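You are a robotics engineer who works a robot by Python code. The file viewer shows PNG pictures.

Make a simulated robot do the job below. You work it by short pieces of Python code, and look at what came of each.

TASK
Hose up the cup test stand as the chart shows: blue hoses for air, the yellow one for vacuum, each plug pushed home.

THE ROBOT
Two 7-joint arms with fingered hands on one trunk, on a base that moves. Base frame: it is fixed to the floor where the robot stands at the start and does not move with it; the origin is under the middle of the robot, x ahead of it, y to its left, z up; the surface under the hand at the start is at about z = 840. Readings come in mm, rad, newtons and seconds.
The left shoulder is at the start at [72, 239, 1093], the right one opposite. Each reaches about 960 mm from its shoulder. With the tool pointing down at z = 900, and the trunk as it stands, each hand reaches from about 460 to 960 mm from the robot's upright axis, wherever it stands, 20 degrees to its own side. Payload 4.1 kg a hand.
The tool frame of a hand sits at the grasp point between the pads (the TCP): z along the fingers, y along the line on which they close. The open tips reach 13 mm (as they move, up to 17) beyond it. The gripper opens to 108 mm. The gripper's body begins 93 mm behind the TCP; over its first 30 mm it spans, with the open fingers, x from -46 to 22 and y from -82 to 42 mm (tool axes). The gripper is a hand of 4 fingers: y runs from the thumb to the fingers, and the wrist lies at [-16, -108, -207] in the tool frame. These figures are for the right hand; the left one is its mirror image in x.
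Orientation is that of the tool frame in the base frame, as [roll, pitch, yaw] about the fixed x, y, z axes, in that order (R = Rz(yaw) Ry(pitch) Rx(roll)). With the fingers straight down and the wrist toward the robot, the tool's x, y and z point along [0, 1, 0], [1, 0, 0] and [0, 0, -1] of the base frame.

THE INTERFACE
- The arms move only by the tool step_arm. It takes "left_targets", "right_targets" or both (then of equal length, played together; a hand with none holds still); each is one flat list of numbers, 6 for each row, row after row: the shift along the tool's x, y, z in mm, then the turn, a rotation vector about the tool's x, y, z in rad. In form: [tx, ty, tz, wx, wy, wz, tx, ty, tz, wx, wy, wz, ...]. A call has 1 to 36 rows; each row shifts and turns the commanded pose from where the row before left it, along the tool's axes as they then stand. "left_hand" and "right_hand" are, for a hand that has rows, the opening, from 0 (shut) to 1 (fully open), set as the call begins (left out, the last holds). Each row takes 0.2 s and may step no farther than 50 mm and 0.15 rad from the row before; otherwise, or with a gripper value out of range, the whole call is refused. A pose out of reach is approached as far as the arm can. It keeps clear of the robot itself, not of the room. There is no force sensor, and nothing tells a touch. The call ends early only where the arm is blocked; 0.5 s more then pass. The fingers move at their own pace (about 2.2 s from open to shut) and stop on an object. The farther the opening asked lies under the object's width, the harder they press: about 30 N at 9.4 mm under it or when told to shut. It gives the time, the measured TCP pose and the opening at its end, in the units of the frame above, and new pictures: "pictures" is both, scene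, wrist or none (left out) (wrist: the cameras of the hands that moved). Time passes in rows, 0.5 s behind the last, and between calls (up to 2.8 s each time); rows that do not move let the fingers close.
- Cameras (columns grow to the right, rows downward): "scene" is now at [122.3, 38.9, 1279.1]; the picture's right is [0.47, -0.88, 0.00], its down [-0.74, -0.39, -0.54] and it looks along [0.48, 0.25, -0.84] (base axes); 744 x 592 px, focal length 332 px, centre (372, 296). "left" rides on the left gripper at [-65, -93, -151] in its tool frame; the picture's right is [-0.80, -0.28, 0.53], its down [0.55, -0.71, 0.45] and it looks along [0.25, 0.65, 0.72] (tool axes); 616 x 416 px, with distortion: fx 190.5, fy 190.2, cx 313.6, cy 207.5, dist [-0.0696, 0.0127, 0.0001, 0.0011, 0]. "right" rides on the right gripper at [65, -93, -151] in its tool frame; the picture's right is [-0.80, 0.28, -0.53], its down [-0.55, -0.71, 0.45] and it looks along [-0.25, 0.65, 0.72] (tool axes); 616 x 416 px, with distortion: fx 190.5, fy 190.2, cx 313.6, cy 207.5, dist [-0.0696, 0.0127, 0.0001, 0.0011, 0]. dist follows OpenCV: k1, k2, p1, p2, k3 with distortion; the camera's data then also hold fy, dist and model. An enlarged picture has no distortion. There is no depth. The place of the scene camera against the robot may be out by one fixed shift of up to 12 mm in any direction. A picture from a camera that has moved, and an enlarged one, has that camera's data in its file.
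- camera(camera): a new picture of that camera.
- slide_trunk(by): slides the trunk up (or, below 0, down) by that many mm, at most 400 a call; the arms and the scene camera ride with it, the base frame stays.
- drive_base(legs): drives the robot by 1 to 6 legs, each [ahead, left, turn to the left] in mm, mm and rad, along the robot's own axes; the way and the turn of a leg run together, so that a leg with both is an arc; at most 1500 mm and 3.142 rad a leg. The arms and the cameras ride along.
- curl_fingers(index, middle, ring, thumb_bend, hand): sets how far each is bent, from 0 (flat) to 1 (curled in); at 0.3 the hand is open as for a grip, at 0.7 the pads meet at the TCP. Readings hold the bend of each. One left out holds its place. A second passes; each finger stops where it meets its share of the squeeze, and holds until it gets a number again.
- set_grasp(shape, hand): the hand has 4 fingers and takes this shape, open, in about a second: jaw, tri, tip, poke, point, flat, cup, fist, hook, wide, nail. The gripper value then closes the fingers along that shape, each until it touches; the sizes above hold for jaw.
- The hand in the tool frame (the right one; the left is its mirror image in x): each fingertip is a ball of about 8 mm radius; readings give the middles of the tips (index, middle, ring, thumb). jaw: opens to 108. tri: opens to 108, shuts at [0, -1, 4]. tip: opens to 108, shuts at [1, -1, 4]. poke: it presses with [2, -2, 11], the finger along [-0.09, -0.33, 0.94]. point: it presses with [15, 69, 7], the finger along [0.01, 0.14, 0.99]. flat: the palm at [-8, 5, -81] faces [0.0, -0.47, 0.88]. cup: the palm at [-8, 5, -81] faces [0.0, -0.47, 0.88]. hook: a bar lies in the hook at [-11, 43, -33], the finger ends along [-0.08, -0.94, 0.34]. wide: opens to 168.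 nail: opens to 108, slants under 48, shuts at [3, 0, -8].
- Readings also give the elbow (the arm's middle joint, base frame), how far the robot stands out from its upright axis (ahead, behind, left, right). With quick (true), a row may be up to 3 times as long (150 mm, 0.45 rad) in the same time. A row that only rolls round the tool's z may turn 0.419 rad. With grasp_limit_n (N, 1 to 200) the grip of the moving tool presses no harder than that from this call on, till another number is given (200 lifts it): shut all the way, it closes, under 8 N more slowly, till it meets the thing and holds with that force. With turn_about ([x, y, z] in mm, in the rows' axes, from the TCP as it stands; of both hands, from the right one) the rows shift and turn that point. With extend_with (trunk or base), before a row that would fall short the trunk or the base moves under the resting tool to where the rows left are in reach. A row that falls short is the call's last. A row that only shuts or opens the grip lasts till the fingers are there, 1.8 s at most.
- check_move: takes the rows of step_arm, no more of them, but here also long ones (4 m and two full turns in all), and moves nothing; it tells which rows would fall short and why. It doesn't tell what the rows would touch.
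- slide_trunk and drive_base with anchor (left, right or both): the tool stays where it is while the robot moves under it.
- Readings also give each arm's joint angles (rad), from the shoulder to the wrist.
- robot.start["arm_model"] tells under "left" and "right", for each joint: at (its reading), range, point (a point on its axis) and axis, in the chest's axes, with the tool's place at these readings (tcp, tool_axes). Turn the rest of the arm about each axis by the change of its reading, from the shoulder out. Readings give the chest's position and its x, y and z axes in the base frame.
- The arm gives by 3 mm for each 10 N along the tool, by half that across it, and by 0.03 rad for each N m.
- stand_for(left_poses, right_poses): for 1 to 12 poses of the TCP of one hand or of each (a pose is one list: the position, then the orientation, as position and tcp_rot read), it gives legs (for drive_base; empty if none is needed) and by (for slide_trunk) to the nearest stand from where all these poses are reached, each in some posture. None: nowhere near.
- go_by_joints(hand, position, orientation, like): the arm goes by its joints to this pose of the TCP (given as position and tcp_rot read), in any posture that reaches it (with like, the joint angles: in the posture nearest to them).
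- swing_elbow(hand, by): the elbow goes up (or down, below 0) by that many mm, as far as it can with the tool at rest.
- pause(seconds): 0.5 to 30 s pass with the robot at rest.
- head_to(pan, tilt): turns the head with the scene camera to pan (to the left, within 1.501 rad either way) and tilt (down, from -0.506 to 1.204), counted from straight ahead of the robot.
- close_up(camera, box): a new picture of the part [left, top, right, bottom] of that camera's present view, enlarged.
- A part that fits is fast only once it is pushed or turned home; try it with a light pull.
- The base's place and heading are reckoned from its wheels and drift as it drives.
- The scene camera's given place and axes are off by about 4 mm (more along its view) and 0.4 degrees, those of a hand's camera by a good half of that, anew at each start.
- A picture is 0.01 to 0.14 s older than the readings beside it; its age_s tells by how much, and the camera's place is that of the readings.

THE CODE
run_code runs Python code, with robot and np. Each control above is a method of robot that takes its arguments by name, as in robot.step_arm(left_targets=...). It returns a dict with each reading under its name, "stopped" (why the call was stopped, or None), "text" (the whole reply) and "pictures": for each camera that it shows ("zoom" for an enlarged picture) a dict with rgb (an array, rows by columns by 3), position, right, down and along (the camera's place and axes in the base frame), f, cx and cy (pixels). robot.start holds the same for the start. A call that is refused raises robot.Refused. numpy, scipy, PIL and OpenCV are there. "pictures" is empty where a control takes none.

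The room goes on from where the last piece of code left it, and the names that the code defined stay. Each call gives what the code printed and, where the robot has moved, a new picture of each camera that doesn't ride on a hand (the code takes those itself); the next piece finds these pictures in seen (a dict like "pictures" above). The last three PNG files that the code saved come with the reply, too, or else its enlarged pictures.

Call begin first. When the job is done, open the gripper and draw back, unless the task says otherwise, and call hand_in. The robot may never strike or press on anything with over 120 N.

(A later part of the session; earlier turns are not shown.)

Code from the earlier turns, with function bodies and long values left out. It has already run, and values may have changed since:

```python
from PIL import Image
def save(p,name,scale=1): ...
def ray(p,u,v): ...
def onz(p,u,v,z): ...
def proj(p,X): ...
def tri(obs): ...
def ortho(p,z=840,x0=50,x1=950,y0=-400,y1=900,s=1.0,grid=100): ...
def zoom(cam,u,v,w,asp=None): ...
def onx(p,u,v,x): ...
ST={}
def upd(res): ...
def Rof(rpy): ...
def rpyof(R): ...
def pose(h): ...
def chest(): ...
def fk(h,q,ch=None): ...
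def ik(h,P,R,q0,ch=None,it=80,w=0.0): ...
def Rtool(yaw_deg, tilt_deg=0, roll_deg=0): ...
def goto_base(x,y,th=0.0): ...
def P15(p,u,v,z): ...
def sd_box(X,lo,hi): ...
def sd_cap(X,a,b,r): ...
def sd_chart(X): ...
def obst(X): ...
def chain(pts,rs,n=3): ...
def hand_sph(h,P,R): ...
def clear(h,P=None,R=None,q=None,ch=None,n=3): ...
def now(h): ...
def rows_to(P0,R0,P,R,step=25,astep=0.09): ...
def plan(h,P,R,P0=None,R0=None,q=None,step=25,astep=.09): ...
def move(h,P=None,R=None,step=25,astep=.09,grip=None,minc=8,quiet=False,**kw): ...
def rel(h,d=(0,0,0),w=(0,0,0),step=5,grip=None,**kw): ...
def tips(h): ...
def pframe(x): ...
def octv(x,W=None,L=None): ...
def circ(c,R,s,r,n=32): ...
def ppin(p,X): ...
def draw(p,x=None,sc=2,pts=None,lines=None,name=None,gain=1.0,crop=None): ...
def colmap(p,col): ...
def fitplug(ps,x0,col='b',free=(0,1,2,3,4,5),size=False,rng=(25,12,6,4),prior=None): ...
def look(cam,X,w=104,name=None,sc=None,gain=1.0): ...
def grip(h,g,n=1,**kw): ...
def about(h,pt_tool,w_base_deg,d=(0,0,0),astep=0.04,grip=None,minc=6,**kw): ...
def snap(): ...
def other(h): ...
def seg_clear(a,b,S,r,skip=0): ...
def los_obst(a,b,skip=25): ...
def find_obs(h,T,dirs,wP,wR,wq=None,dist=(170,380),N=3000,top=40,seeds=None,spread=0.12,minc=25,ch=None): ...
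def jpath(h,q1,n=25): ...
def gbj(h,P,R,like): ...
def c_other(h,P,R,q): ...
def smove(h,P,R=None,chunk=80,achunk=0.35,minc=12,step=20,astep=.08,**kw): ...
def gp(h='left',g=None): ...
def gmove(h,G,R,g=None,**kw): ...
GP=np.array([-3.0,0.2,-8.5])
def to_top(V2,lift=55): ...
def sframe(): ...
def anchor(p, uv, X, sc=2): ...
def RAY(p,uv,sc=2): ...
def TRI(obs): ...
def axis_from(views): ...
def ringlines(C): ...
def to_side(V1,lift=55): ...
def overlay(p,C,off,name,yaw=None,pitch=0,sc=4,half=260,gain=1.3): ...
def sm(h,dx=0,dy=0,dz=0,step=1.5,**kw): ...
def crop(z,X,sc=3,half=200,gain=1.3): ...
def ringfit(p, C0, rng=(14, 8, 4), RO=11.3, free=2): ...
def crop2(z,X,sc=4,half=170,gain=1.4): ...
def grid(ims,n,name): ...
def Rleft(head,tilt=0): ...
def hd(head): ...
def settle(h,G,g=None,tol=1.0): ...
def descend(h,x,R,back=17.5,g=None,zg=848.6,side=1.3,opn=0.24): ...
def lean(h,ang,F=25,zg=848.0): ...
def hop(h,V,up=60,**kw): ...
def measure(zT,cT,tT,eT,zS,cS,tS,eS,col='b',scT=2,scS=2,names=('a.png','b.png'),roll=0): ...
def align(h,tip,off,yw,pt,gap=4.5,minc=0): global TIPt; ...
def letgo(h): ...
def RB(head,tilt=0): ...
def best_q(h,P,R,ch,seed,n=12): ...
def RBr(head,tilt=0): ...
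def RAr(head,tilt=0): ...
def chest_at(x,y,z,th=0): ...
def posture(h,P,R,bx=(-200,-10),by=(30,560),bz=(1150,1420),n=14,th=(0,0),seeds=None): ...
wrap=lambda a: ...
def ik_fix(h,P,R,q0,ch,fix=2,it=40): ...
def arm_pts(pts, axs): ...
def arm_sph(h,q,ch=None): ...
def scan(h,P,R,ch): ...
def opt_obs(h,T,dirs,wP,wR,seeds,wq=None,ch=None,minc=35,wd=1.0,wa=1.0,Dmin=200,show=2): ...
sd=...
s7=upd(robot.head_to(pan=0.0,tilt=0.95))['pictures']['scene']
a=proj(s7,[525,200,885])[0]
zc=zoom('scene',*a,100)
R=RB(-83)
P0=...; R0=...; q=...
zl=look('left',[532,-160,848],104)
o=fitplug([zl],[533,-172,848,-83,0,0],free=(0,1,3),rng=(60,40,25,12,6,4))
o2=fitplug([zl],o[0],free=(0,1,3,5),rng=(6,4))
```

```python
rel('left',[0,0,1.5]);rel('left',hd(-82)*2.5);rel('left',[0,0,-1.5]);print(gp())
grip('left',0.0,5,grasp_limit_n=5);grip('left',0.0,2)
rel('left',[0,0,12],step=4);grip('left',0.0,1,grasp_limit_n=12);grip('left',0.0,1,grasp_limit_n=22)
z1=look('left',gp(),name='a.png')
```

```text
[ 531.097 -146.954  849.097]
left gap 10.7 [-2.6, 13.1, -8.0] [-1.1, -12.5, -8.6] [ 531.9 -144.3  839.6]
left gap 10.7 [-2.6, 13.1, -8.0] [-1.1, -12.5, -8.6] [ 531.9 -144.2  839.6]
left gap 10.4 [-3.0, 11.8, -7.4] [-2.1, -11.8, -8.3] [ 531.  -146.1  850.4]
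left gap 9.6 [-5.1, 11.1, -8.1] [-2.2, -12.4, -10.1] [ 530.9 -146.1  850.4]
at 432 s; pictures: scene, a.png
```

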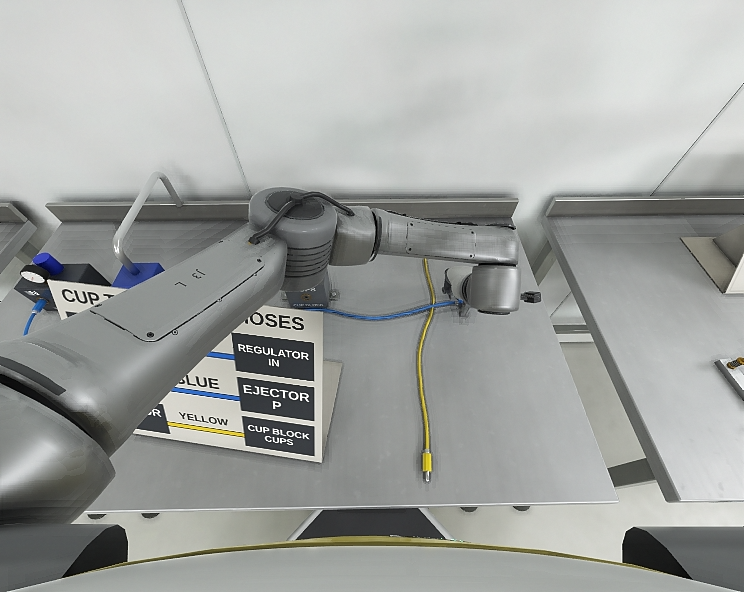

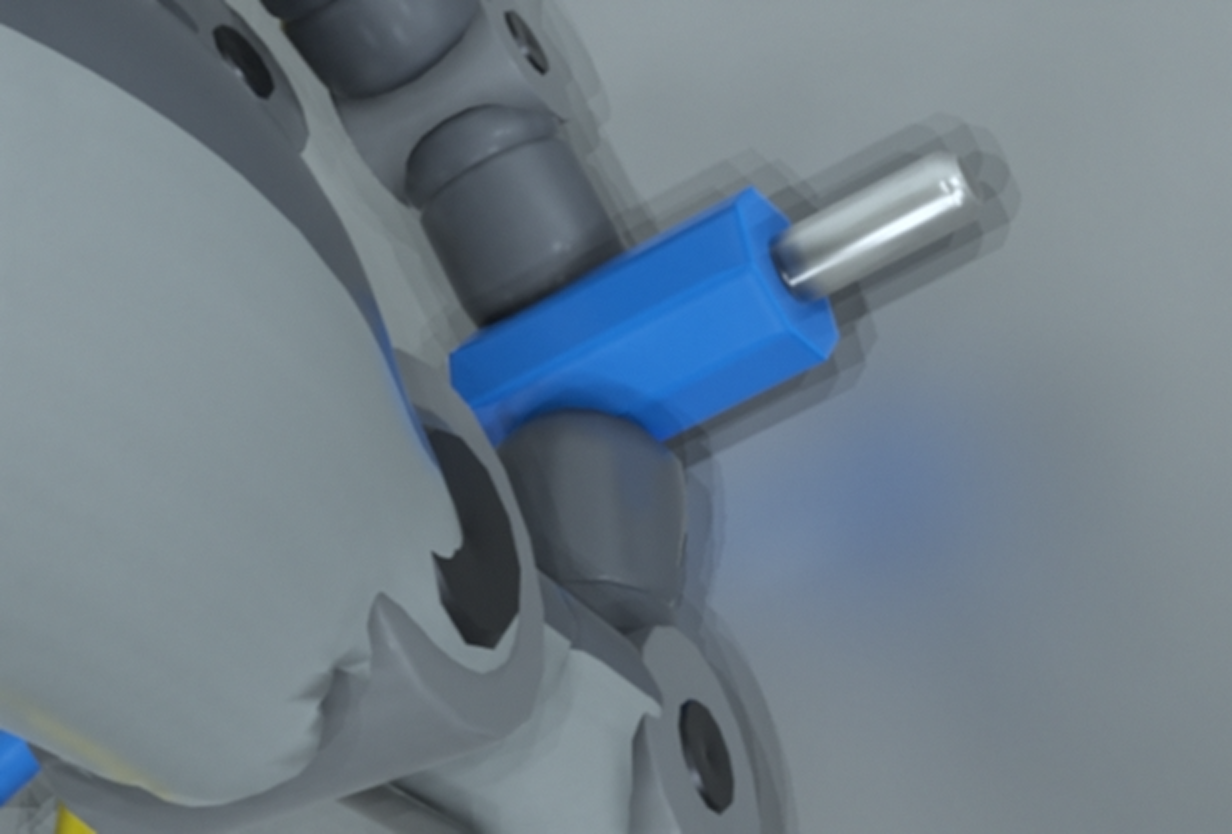

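```python
grip('left',0.0,1,grasp_limit_n=28)
def chk(h,wps):
    P0,R0=pose(h);q=None
    for P,R in wps:
        rows,q,e,w=plan(h,P,R,P0,R0,q);P0,R0=np.array(P,float),R;print(np.round(P),q.round(2),round(e,4),w[:2])
wps=[([520,-130,1000],RB(-88,10)),([500,-30,1170],RB(-90,30)),([495,150,1300],RB(-90,40)),([495,300,1380],RB(-90,40))]
chk('left',wps)
ims=[]
for P,R in wps[:3]:
    smove('left',P,R,step=12,astep=.05);ims.append(snap()['rgb'])
grid(ims[:2],2,'a.png');print(ST['left_finger_gap'])
```

```text
left gap 9.6 [-3.3, 11.5, -7.9] [-2.2, -12.4, -10.1] [ 531.  -146.1  850.4]
[ 520 -130 1000] [ 1.49  0.24 -1.39  1.53 -2.33  1.36 -1.36] 0.0 [('arm-chart', 57), ('arm-gus', 138)]
[ 500  -30 1170] [ 1.49  0.74 -1.13  2.   -2.16  1.23 -1.3 ] 0.0 [('arm-chart', 134), ('hand-chart', 163)]
[ 495  150 1300] [ 1.36  1.35 -0.9   2.08 -1.63  0.93 -1.73] 0.0 [('hand-chart', 171), ('arm-chart', 189)]
[ 495  300 1380] [ 1.19  1.68 -0.75  1.87 -1.1   0.95 -2.35] 0.0 [('hand-chart', 226), ('arm-chart', 278)]
left at [ 521.2 -132.1 1000.2] err [ 1.2 -2.1  0.2] [-0.3  0.2  0.1] q [ 1.49  0.23 -1.39  1.52 -2.33  1.36 -1.36] [('arm-chart', 127), ('hand-chart', 189), ('arm-gus', 202)]
left at [ 500.5  -29.  1170.7] err [0.5 1.  0.7] [-0.  -0.3  0.3] q [ 1.48  0.72 -1.12  2.   -2.17  1.25 -1.3 ] [('hand-chart', 177), ('arm-chart', 179), ('arm-gus', 253)]
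left at [ 495.8  149.5 1300.1] err [ 0.8 -0.5  0.1] [ 0.1 -0.   0.3] q [ 1.35  1.33 -0.87  2.09 -1.66  0.97 -1.7 ] [('hand-chart', 217), ('arm-chart', 260), ('hand-wall', 286)]
9.4
at 448 s; pictures: scene, a.png
```

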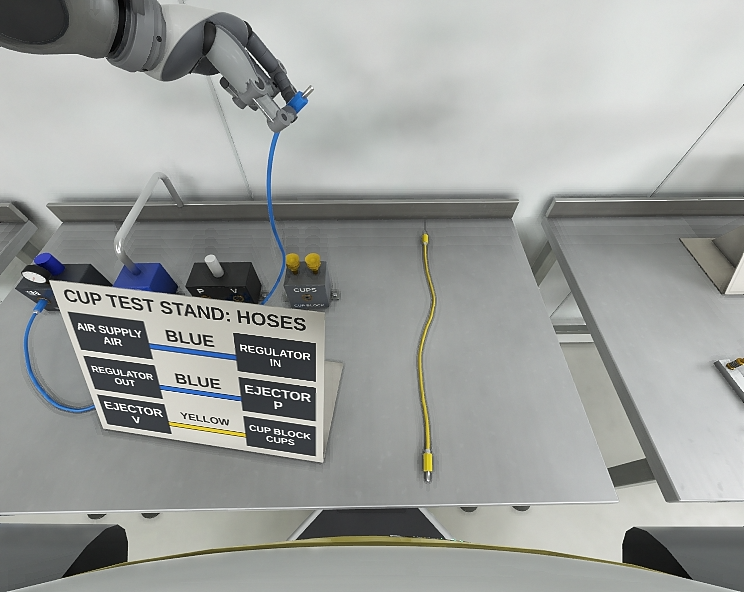

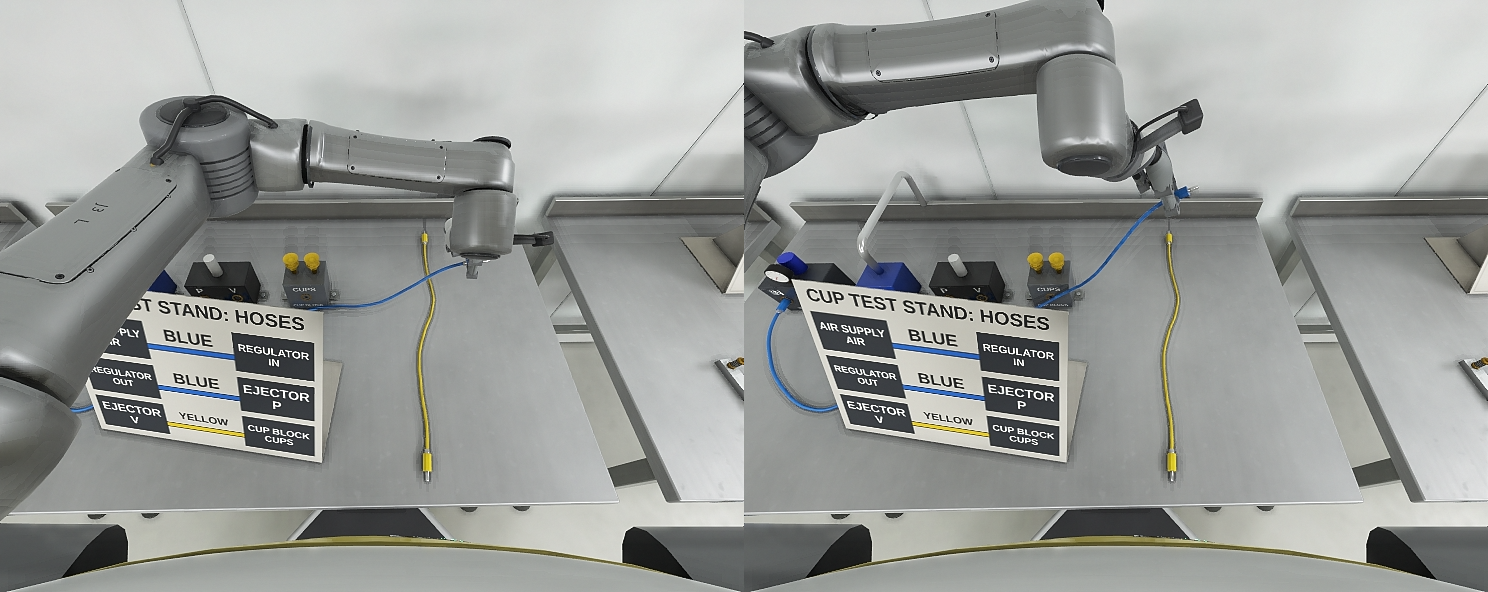

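```python
smove('left',[485,220,1410],RB(-90,40),step=10)
upd(robot.slide_trunk(by=105));print(ST['chest position'],ST['trunk travel left (down, up)'])
upd(robot.pause(seconds=2))
sa=snap();save(sa,'a.png')
goto_base(-40,400)
upd(robot.pause(seconds=2))
print(pose('left')[0],ST['left_finger_gap'],ST['left_joint angles'])
chk('left',[([500,680,1500],RB(-45,40)),([510,740,1480],RB(0,40)),([510,740,1390],RB(0,40)),([440,720,1300],RB(0,40)),([450,660,1200],RB(0,20)),([480,600,1080],RB(0,0))])
```

```text
left at [ 485.5  220.7 1410.6] err [0.5 0.7 0.6] [0.2 0.1 0.1] q [ 1.4   1.48 -0.73  1.92 -1.32  1.11 -2.  ] [('hand-wall', 296), ('arm-chart', 307), ('hand-chart', 315)]
[-39.0, 55.9, 1411.2] [-917.0, 23.0]
base [-43.0, 399.7, 0.016]
[ 484.1  571.8 1514.2] 9.4 [1.415, 1.489, -0.759, 1.922, -1.307, 1.094, -2.002]
[ 500  680 1500] [ 1.53  1.64 -0.84  2.09 -1.73  1.4  -1.24] 0.0 [('hand-wall', 298), ('arm-wall', 401)]
[ 510  740 1480] [ 1.85  1.43 -1.22  2.06 -1.93  1.99 -0.55] 0.0001 [('hand-wall', 318), ('hand-chart', 411)]
[ 510  740 1390] [ 1.71  1.41 -1.29  2.18 -2.02  1.91 -0.37] 0.0 [('hand-wall', 332), ('hand-chart', 335)]
[ 440  720 1300] [ 1.59  1.34 -1.36  2.45 -2.07  1.99 -0.02] 0.0001 [('hand-chart', 234), ('hand-pipe', 312)]
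[ 450  660 1200] [ 1.48  1.05 -1.45  2.19 -1.95  1.96 -0.08] 0.0001 [('hand-chart', 124), ('hand-pipe', 206)]
[ 480  600 1080] [ 1.36  0.76 -1.52  1.73 -1.88  1.88 -0.34] 0.0 [('hand-chart', 60), ('hand-pipe', 85)]
at 463 s; pictures: scene, a.png
```

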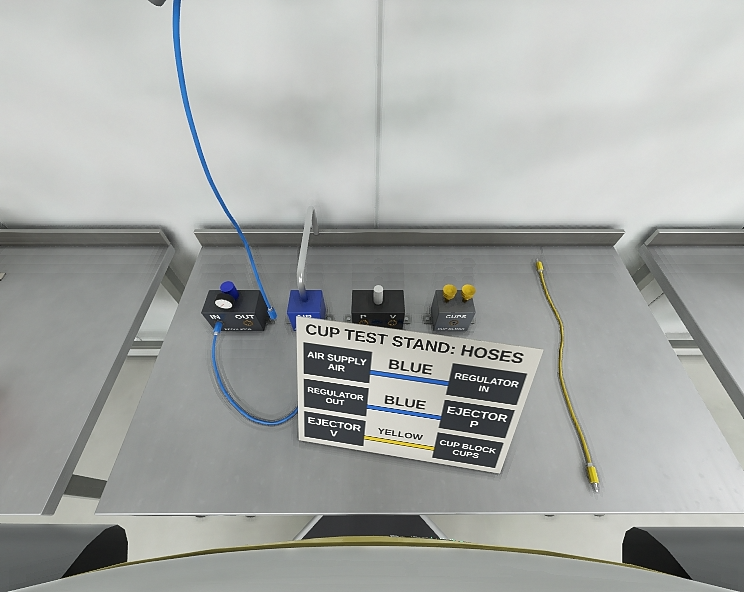

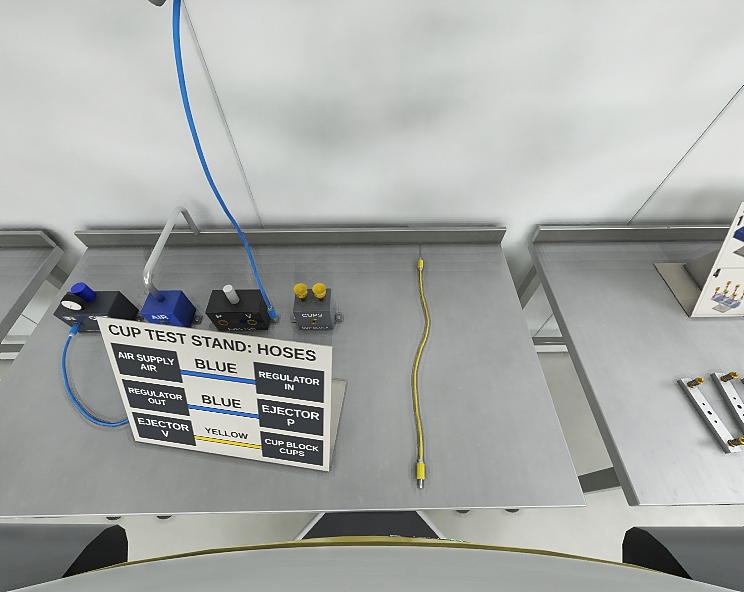

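```python
chk('left',[([480,700,1490],RB(-35,35)),([480,700,1390],RB(-35,35)),([430,680,1310],RB(-35,30)),([440,640,1200],RB(-35,20)),([470,600,1080],RB(-20,5))])
smove('left',[480,700,1490],RB(-35,35),step=8,astep=.04)
upd(robot.head_to(pan=0.35,tilt=0.95));upd(robot.pause(seconds=2))
ims=[snap()['rgb']]
smove('left',[478,700,1395],RB(-35,35),step=8);ims.append(snap()['rgb'])
smove('left',[430,685,1320],RB(-35,30),step=8)
grid(ims,2,'a.png')
```

```text
[ 480  700 1490] [ 1.61  1.61 -0.87  2.13 -1.76  1.63 -1.12] 0.0 [('hand-wall', 300), ('arm-wall', 403)]
[ 480  700 1390] [ 1.44  1.63 -0.95  2.3  -1.92  1.49 -0.95] 0.0 [('hand-chart', 312), ('hand-wall', 342)]
[ 430  680 1310] [ 1.37  1.55 -1.01  2.49 -2.02  1.6  -0.75] 0.008 [('hand-chart', 227), ('hand-pipe', 326)]
[ 440  640 1200] [ 1.27  1.21 -1.19  2.42 -2.22  1.79 -0.66] 0.0029 [('hand-chart', 111), ('hand-pipe', 216)]
[ 470  600 1080] [ 1.19  0.83 -1.32  1.98 -2.21  1.95 -0.57] 0.0 [('hand-chart', 33), ('hand-pipe', 96)]
left at [ 480.   700.8 1489.7] err [ 0.   0.8 -0.3] [-0.4 -0.1  0.1] q [ 1.59  1.6  -0.84  2.13 -1.76  1.65 -1.11] [('hand-wall', 342), ('hand-chart', 406), ('arm-chart', 425)]
left at [ 476.9  699.1 1394.5] err [-1.1 -0.9 -0.5] [ 0.4  0.2 -0.3] q [ 1.46  1.63 -0.93  2.31 -1.9   1.52 -0.95] [('hand-chart', 315), ('hand-wall', 344), ('hand-pipe', 394)]
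left at [ 428.8  683.8 1320.5] err [-1.2 -1.2  0.5] [0.3 0.  0. ] q [ 1.39  1.57 -0.98  2.5  -1.98  1.63 -0.77] [('hand-chart', 238), ('hand-pipe', 337), ('hand-gus', 342)]
at 482 s; pictures: scene, a.png
```

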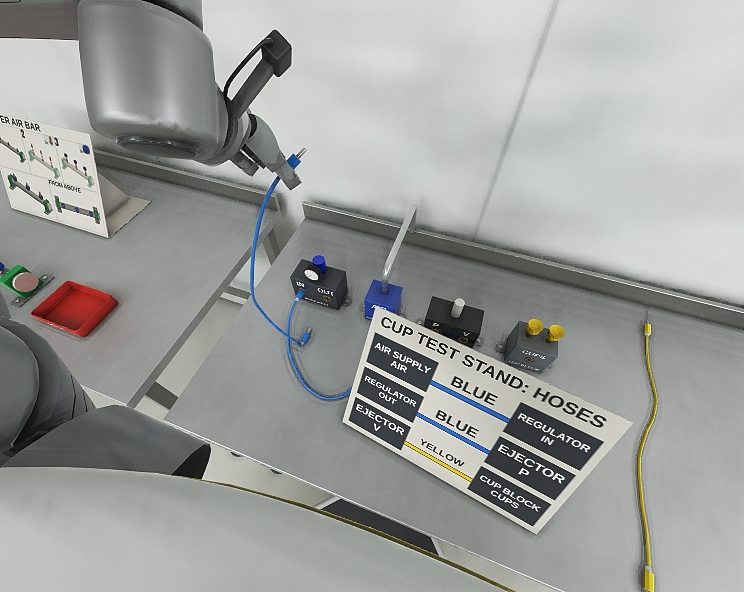

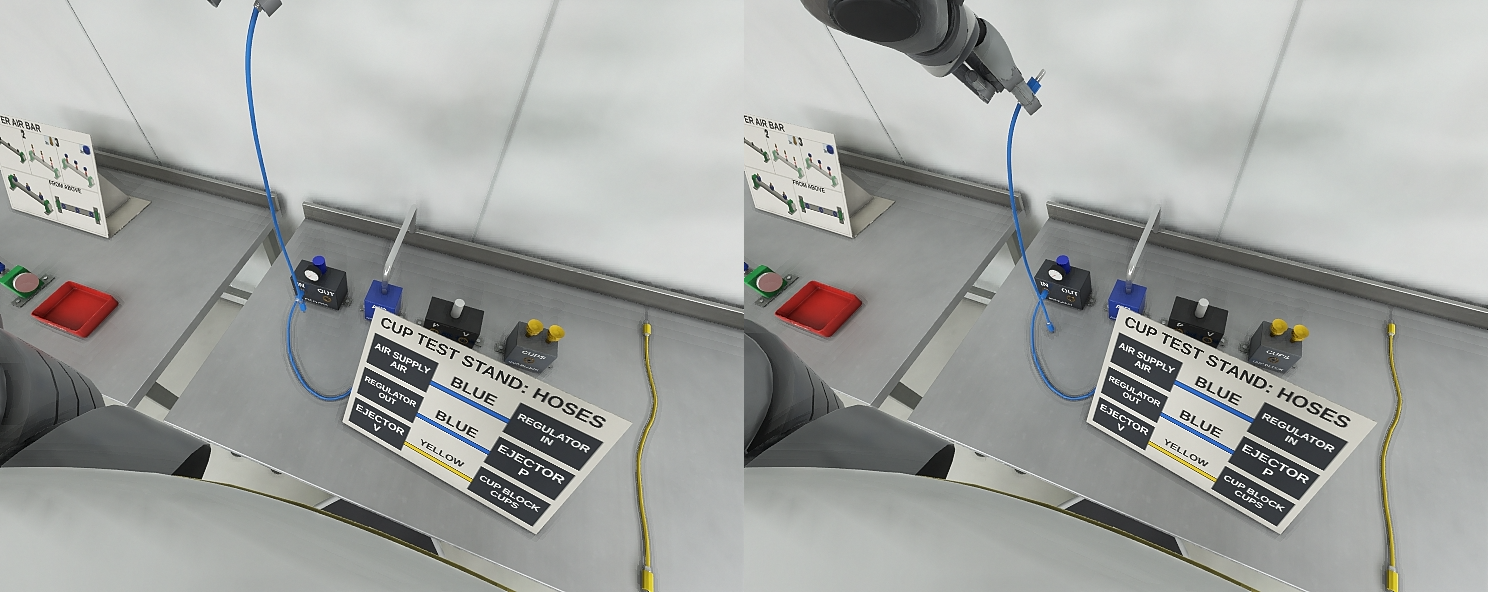

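```python
upd(robot.swing_elbow(hand='left',by=90));print(ST['left_elbow'],ST['left_joint angles'])
wps=[([440,640,1270],RB(-15,20)),([460,600,1170],RB(0,10)),([485,540,1080],RB(0,0)),([485,470,980],RB(0,0)),([478,431,900],RB(0,0))]
chk('left',wps)
ims=[]
for P,R in wps[:2]:
    smove('left',P,R,step=10,astep=.05,minc=20);ims.append(snap()['rgb'])
grid(ims,2,'a.png')
```

```text
[162.6, 954.3, 1612.4] [2.135, 1.573, -1.866, 2.499, -1.997, 1.382, -0.634]
[ 440  640 1270] [ 2.03  1.11 -1.87  2.29 -1.79  1.61 -0.22] 0.0001 [('hand-chart', 175), ('hand-pipe', 275)]
[ 460  600 1170] [ 1.82  0.81 -1.9   1.97 -1.65  1.62 -0.08] 0.0 [('hand-chart', 86), ('hand-pipe', 171)]
[ 485  540 1080] [ 1.66  0.57 -1.9   1.62 -1.58  1.59 -0.25] 0.0 [('hand-chart', 47), ('hand-pipe', 83)]
[485 470 980] [ 1.52  0.3  -1.92  1.35 -1.63  1.55 -0.23] 0.0 [('hand-chart', 38), ('hand-ej', 54)]
[478 431 900] [ 1.39  0.12 -1.96  1.09 -1.67  1.51 -0.26] 0.0 [('arm-chart', 22), ('hand-ej', 24)]
left at [ 442.3  642.3 1268.2] err [ 2.3  2.3 -1.8] [-0.2 -0.3  0. ] q [ 2.03  1.12 -1.87  2.31 -1.8   1.61 -0.2 ] [('hand-chart', 174), ('hand-pipe', 273), ('hand-gus', 279)]
left at [ 460.5  598.7 1168.5] err [ 0.5 -1.3 -1.5] [-0.1 -0.1 -0.2] q [ 1.82  0.8  -1.89  1.98 -1.65  1.63 -0.06] [('hand-chart', 84), ('hand-pipe', 169), ('hand-gus', 191)]
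at 491 s; pictures: scene, a.png
```

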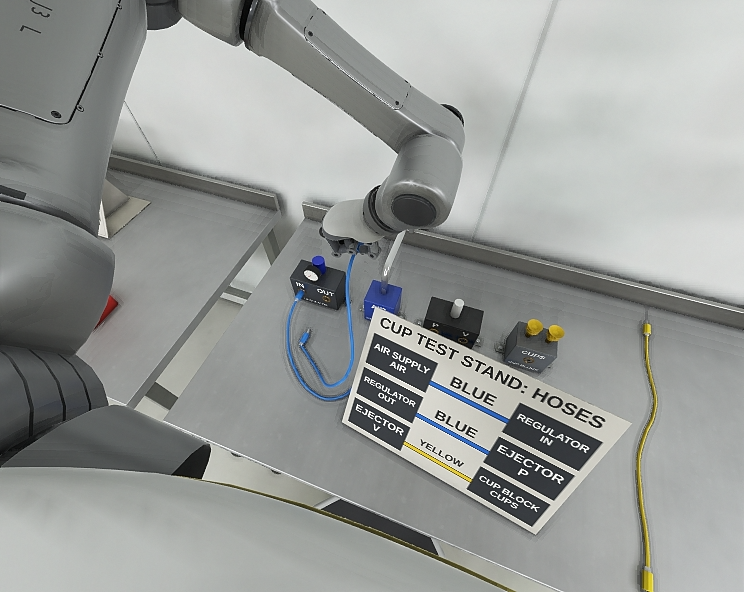

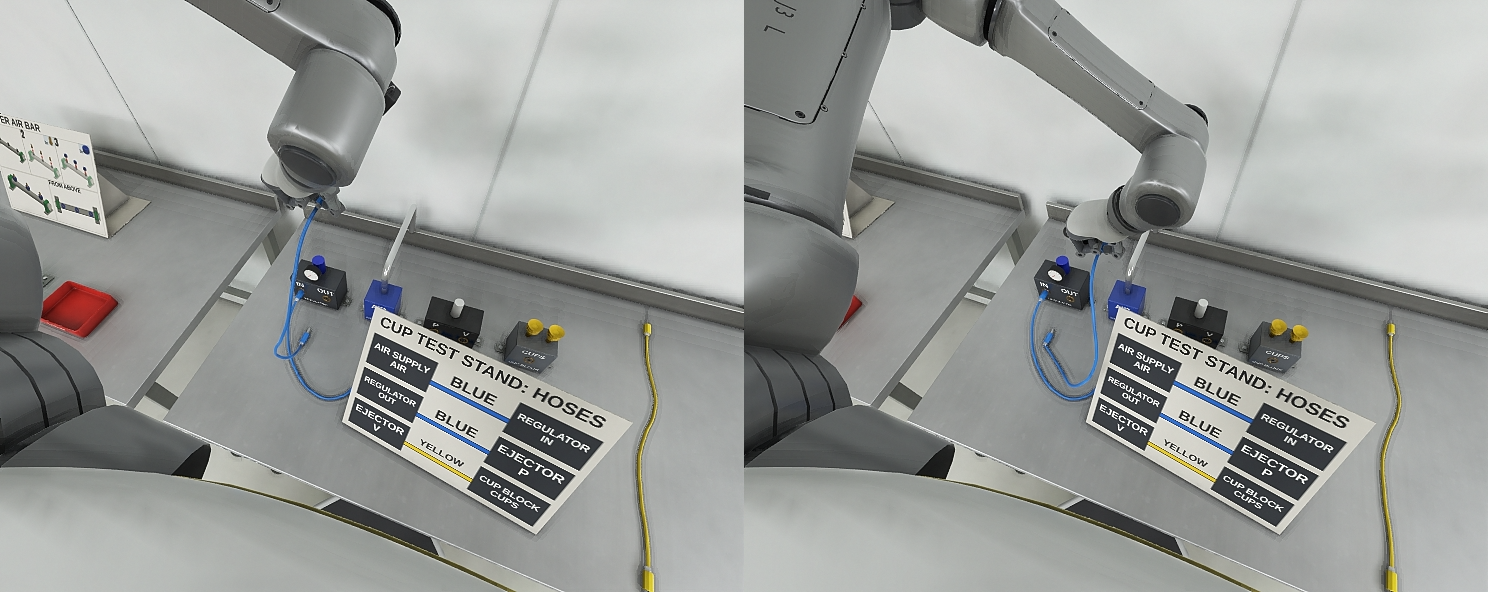

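```python
def inhand(h='left',col='b',x0=None,name='c.png',L=19.5):
    # plug in a B grip, fitted in the hand's own camera; returns tool-frame front point and axis
    z=look(h,gp(h)+pose(h)[1]@np.array([-14.,0,0]),104);P,R=pose(h);best=None
    for p0 in (-10,0,10,20,30):
        d=R@np.array([-np.cos(np.radians(p0)),0,-np.sin(np.radians(p0))]);c=gp(h)+d*L
        x=np.r_[c,np.degrees(np.arctan2(d[1],d[0])),np.degrees(np.arcsin(d[2])),0]
        o=fitplug([z],x,col=col,rng=(25,14,8,4,3),prior=[.3,.3,.3,.05,.02,.02])
        if best is None or o[2]/(o[1]+.15)>best[2]/(best[1]+.15):best=o
    c,Rp=pframe(best[0]);d=R.T@Rp[:,0]
    print('fit',best,'tool front',R.T@(c-P),'pitch rel',np.degrees(np.arctan2(-d[2],-d[0])).round(1),'yaw rel',np.degrees(np.arcsin(d[1])).round(1))
    draw(z,best[0],name=name);return z,best[0]
z1,xh=inhand()
zq=look('scene',[480,470,960],170,name='a.png');zq2=look('scene',[345,125,1101],60,name='b.png',sc=1)
```

```text
fit (array([ 479.469,  606.746, 1172.535,    0.708,    5.348,   20.052]), np.float64(0.527830506989448), 88) tool front [-19.355   8.113  -0.658] pitch rel -4.8 yaw rel 0.9
at 491 s; pictures: c.png, a.png, b.png
```

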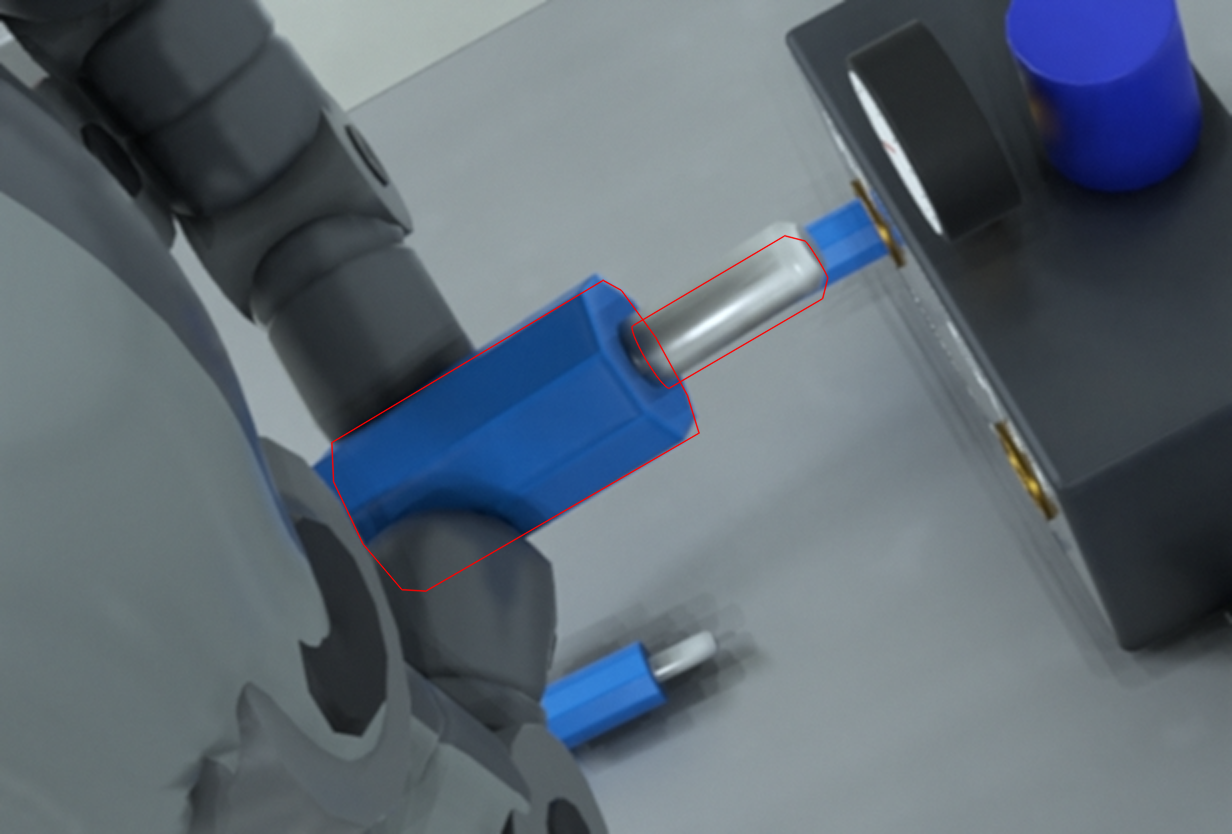

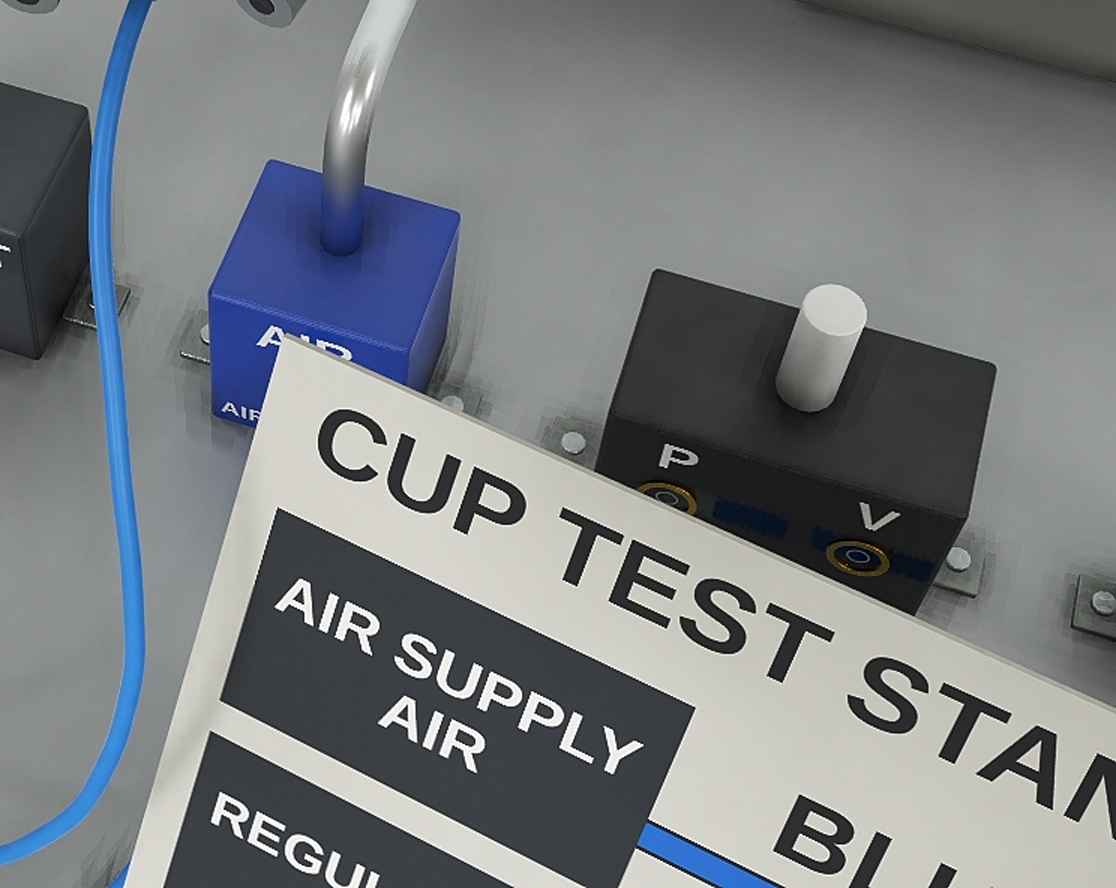

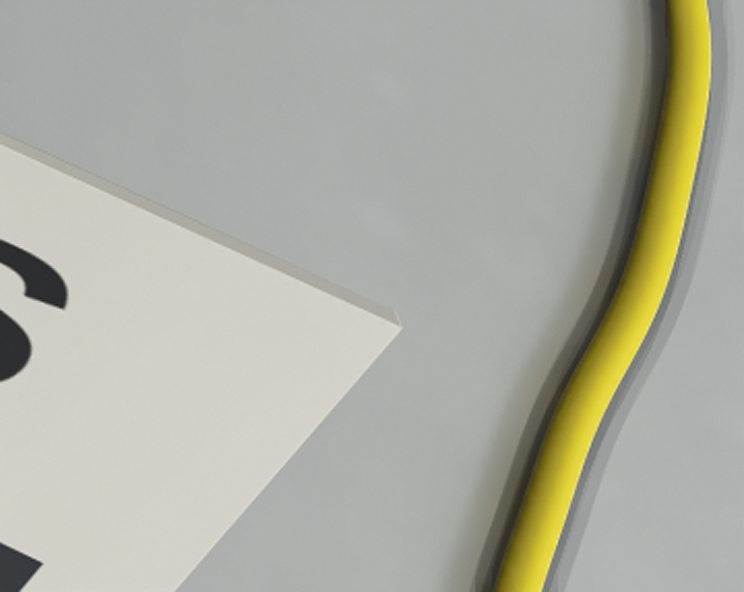

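```python
print('TL',P15(zq,284,336,1101),'TR',onz(zq2,402,326,1101),'P',P15(zq,667,499,883),'V',P15(zq,857,556,883),'ejTL',P15(zq,609,415,927),'ejTR',P15(zq,967,517,927))
OFF=np.array([2.,5.,0])
RP=RB(1,-10)
wps=[([490,540,1090],RB(0,-5)),([490,480,990],RP),(np.array([470,435,886])-RP@GP,RP)]
chk('left',wps)
```

```text
TL [ 400.17  540.6  1101.  ] TR [ 342.584  121.948 1101.   ] P [518.626 430.197 883.   ] V [520.227 358.582 883.   ] ejTL [518.472 458.446 927.   ] ejTR [522.615 329.977 927.   ]
[ 490  540 1090] [ 1.66  0.58 -1.89  1.56 -1.52  1.63 -0.36] 0.0 [('hand-chart', 62), ('hand-pipe', 87)]
[490 480 990] [ 1.5   0.33 -1.91  1.23 -1.51  1.61 -0.44] 0.0 [('hand-chart', 50), ('hand-pipe', 50)]
[466. 435. 878.] [ 1.32  0.1  -1.96  0.94 -1.57  1.53 -0.46] 0.0 [('hand-ej', 20), ('hand-gus', 41)]
at 491 s; pictures: none, as the robot has not moved
```

```python
OFF=np.array([2.,0.,0])
wps=[([490,540,1090],RB(0,-5)),([488,480,990],RP),(np.array([470,431,890])-RP@GP,RP)]
for P,R in wps: smove('left',P,R,step=10,astep=.05,minc=15,chunk=60)
save(robot.camera(camera='left')['pictures']['left'],'l.png',2)
wP,wR=pose('left');T=np.array([516,431,885.])
o=opt_obs('right',T,[-.2,-.88,.42],wP,wR,sd[:3]+[[.56,.8,-.92,1.72,-2.43,.77,-2.44]],wq=np.array(ST['left_joint angles']),show=4)
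print(ST['right_joint angles'],pose('right')[0])
```

```text
left at [ 490.   542.  1088.6] err [ 0.   2.  -1.4] [-0.  -0.2  0.3] q [ 1.66  0.58 -1.88  1.57 -1.53  1.64 -0.35] [('hand-chart', 62), ('hand-pipe', 85), ('hand-gus', 147)]
left at [487.1 479.1 990.9] err [-0.9 -0.9  0.9] [-0.1 -0.2 -0.1] q [ 1.5   0.33 -1.89  1.26 -1.53  1.62 -0.42] [('hand-pipe', 50), ('hand-ej', 57), ('hand-chart', 59)]
left at [465.6 429.7 883.9] err [ 0.026 -1.023  1.75 ] [ 0.2 -0.   0.1] q [ 1.33  0.1  -1.94  0.95 -1.58  1.56 -0.44] [('hand-ej', 22), ('hand-gus', 43), ('arm-chart', 49)]
0.69 [ 589.  142. 1035.] z [ 0.38  0.8  -0.47] y [0.72 0.06 0.69] q [ 1.21  1.02 -2.32  1.69  1.67  1.26  0.38] d [-0.21 -0.87  0.44] 432 {'cl': 34, 'c2': 144, 'own': 39, 'lw': 12, 'lo': 15, 'px': array([-49.,  36.])}
144.71 [398. 164. 778.] z [-0.3   0.45 -0.84] y [ 0.95  0.06 -0.3 ] q [ 0.24  0.9  -0.94  1.4  -1.85  0.46 -2.74] d [-0.47 -0.85  0.23] 334 {'cl': -28, 'c2': 167, 'own': 39, 'lw': 1, 'lo': 31, 'px': array([-51., -49.])}
157.08 [503. 298. 922.] z [-0.06  0.22 -0.97] y [0.93 0.37 0.03] q [ 0.56  0.81 -0.92  1.73 -2.43  0.77 -2.45] d [-0.42 -0.54  0.73] 269 {'cl': 3, 'c2': 4, 'own': 39, 'lw': -10, 'lo': 28, 'px': array([-24.,  -8.])}
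309.95 [ 557.  414. 1099.] z [-0.02 -0.09 -1.  ] y [ 0.83  0.55 -0.07] q [ 1.1   0.59 -1.    1.7  -2.3   1.3  -2.5 ] d [-0.19 -0.    0.98] 373 {'cl': 104, 'c2': -36, 'own': 39, 'lw': -11, 'lo': 22, 'px': array([-27.,  19.])}
[1.539, 2.122, -1.353, 1.881, -1.281, 1.08, -3.005] [ 424.2  -99.2 1395.9]
at 505 s; pictures: scene, l.png
```

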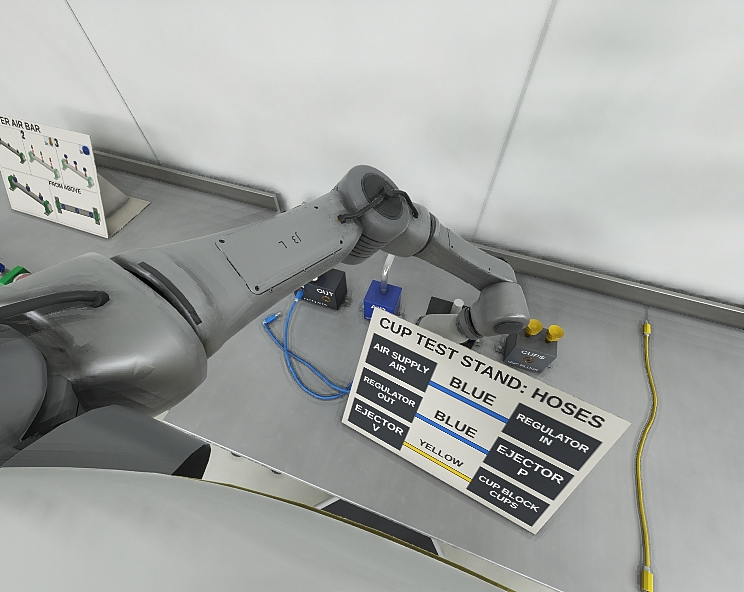

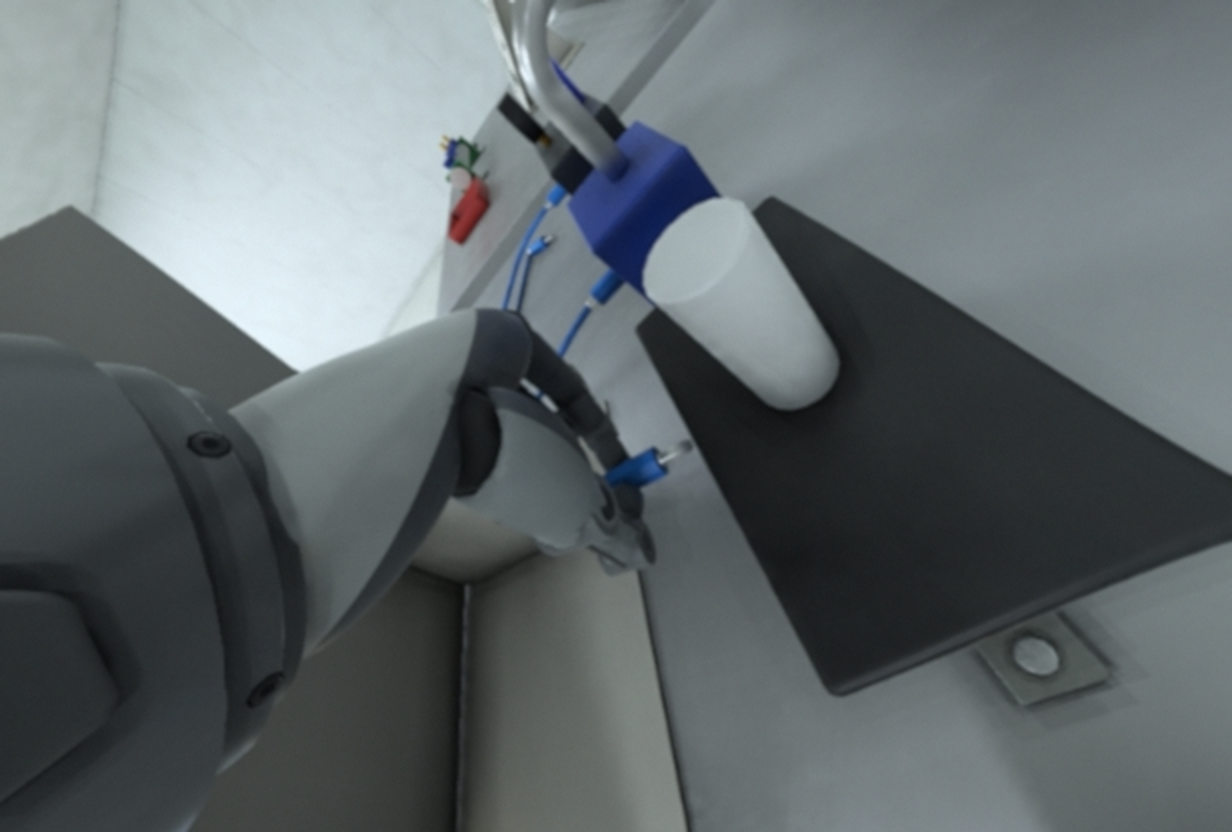

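```python
def Rzy(z,y):
    z=np.array(z,float);z/=np.linalg.norm(z);y=np.array(y,float);y-=z*(y@z);y/=np.linalg.norm(y);return np.stack([np.cross(y,z),y,z],1)
def seeds_for(h,P,R,ch=None,k=4):
    o=scan(h,np.array(P,float),R,ch or chest());return [t[2] for t in o[:k]]
s_=seeds_for('right',[530,94,893],Rzy([-.05,.23,-.97],[.94,.34,.03]),k=6);print(s_)
o=opt_obs('right',T,[-.2,-.88,.42],wP,wR,s_,wq=np.array(ST['left_joint angles']),show=6)
```

```text
[[0.73, 1.17, -1.6, 1.6, -0.19, -0.1, 1.85], [0.76, 1.17, -1.6, 1.48, -0.83, 0.01, 2.5], [1.14, 1.1, -2.0, 1.44, -2.01, -0.09, -2.33], [1.14, 1.1, -2.0, 1.44, -2.01, -0.09, -2.32], [1.23, 1.06, -2.2, 1.42, -1.74, -0.21, -2.49], [0.14, 0.7, -0.2, 1.42, -1.99, 0.87, 2.8]]
0.48 [535.  93. 893.] z [-0.07  0.23 -0.97] y [0.94 0.35 0.02] q [ 0.15  0.65 -0.14  1.4  -2.02  0.94  2.75] d [-0.21 -0.88  0.43] 395 {'cl': 34, 'c2': 165, 'own': 39, 'lw': 12, 'lo': 15, 'px': array([-49., -36.])}
0.49 [551.  93. 902.] z [ 0.03  0.21 -0.98] y [0.91 0.4  0.11] q [ 1.29  1.01 -2.32  1.38 -1.65 -0.34 -2.6 ] d [-0.2  -0.89  0.42] 396 {'cl': 34, 'c2': 169, 'own': 39, 'lw': 12, 'lo': 15, 'px': array([-49., -35.])}
0.53 [555.  98. 903.] z [ 0.04  0.31 -0.95] y [0.92 0.36 0.16] q [ 1.19  1.06 -2.13  1.35 -1.92 -0.33 -2.36] d [-0.19 -0.89  0.41] 402 {'cl': 34, 'c2': 176, 'own': 39, 'lw': 13, 'lo': 14, 'px': array([-49., -28.])}
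0.53 [517.  95. 893.] z [-0.11  0.23 -0.97] y [ 0.95  0.3  -0.04] q [ 0.62  1.17 -1.42  1.76  0.45 -0.32  1.21] d [-0.23 -0.87  0.44] 391 {'cl': 34, 'c2': 157, 'own': 39, 'lw': 10, 'lo': 16, 'px': array([-49., -36.])}
0.54 [555.  99. 906.] z [ 0.05  0.34 -0.94] y [0.92 0.35 0.18] q [ 1.16  1.08 -2.07  1.36 -1.96 -0.33 -2.34] d [-0.2  -0.89  0.41] 404 {'cl': 34, 'c2': 178, 'own': 39, 'lw': 13, 'lo': 14, 'px': array([-49., -26.])}
0.6 [510.  88. 893.] z [-0.24  0.23 -0.94] y [ 0.89  0.44 -0.12] q [ 0.74  1.15 -1.5   1.39 -0.9   0.33  2.55] d [-0.19 -0.88  0.44] 414 {'cl': 34, 'c2': 179, 'own': 39, 'lw': 13, 'lo': 14, 'px': array([-41., -36.])}
at 505 s; pictures: none, as the robot has not moved
```

```python
for k in (0,1,2,3):
    V=o[k];rows,qup,e,w=plan('right',V['P']+[0,-30,220],V['R'],V['P'],V['R'],V['q']);print(k,qup.round(2),round(e,4),w,jpath('right',qup))
```

```text
0 [ 0.28  0.7   0.22  1.73 -2.06  1.51  2.98] 0.0002 [('hand-cup', 43), ('hand-chart', 72), ('arm-chart', 111)] ([('hand-chart', 150), ('hand-cup', 165), ('arm-chart', 196)], 186)
1 [ 1.96  1.28 -2.55  1.79 -2.46 -0.13 -1.67] 0.0023 [('hand-cup', 44), ('hand-chart', 73), ('arm-chart', 108)] ([('hand-chart', 165), ('hand-cup', 174), ('hand-wall', 198)], 205)
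2 [ 1.91  1.29 -2.55  1.73 -2.29 -0.25 -1.8 ] 0.0001 [('hand-cup', 43), ('hand-chart', 80), ('arm-chart', 119)] ([('hand-chart', 166), ('hand-cup', 174), ('hand-wall', 194)], 204)
3 [ 1.14  1.58 -1.63  2.17  1.01 -0.42  0.97] 0.0001 [('hand-cup', 42), ('hand-chart', 61), ('arm-chart', 76)] ([('hand-chart', 132), ('hand-cup', 163), ('arm-chart', 191)], 196)
at 505 s; pictures: none, as the robot has not moved
```

```python
VP=o[3];rows,qup,e,w=plan('right',VP['P']+[0,-30,220],VP['R'],VP['P'],VP['R'],VP['q'])
gbj('right',VP['P']+[0,-30,220],VP['R'],qup)
smove('right',VP['P']+[0,-5,3],VP['R'],chunk=55,minc=22)
save(robot.camera(camera='right')['pictures']['right'],'r.png',2)
zS=look('right',T-[12,0,0],104,name='a.png',gain=1.5)
z1=look('left',gp()+[35,0,0],104,name='b.png',gain=1.2)
```

```text
right [ 515.8   65.6 1112.5] [1.066, 1.587, -1.55, 2.178, 1.016, -0.433, 0.953] [('hand-chart', 131), ('hand-cup', 163), ('arm-chart', 191)]
right at [515.9  89.4 896.2] err [-1.329 -0.717  0.226] [ 0.1 -0.1 -0.1] q [ 0.59  1.19 -1.38  1.78  0.48 -0.31  1.16] [('hand-cup', 41), ('hand-chart', 67), ('arm-chart', 80)]
at 518 s; pictures: scene, r.png, a.png, b.png
```

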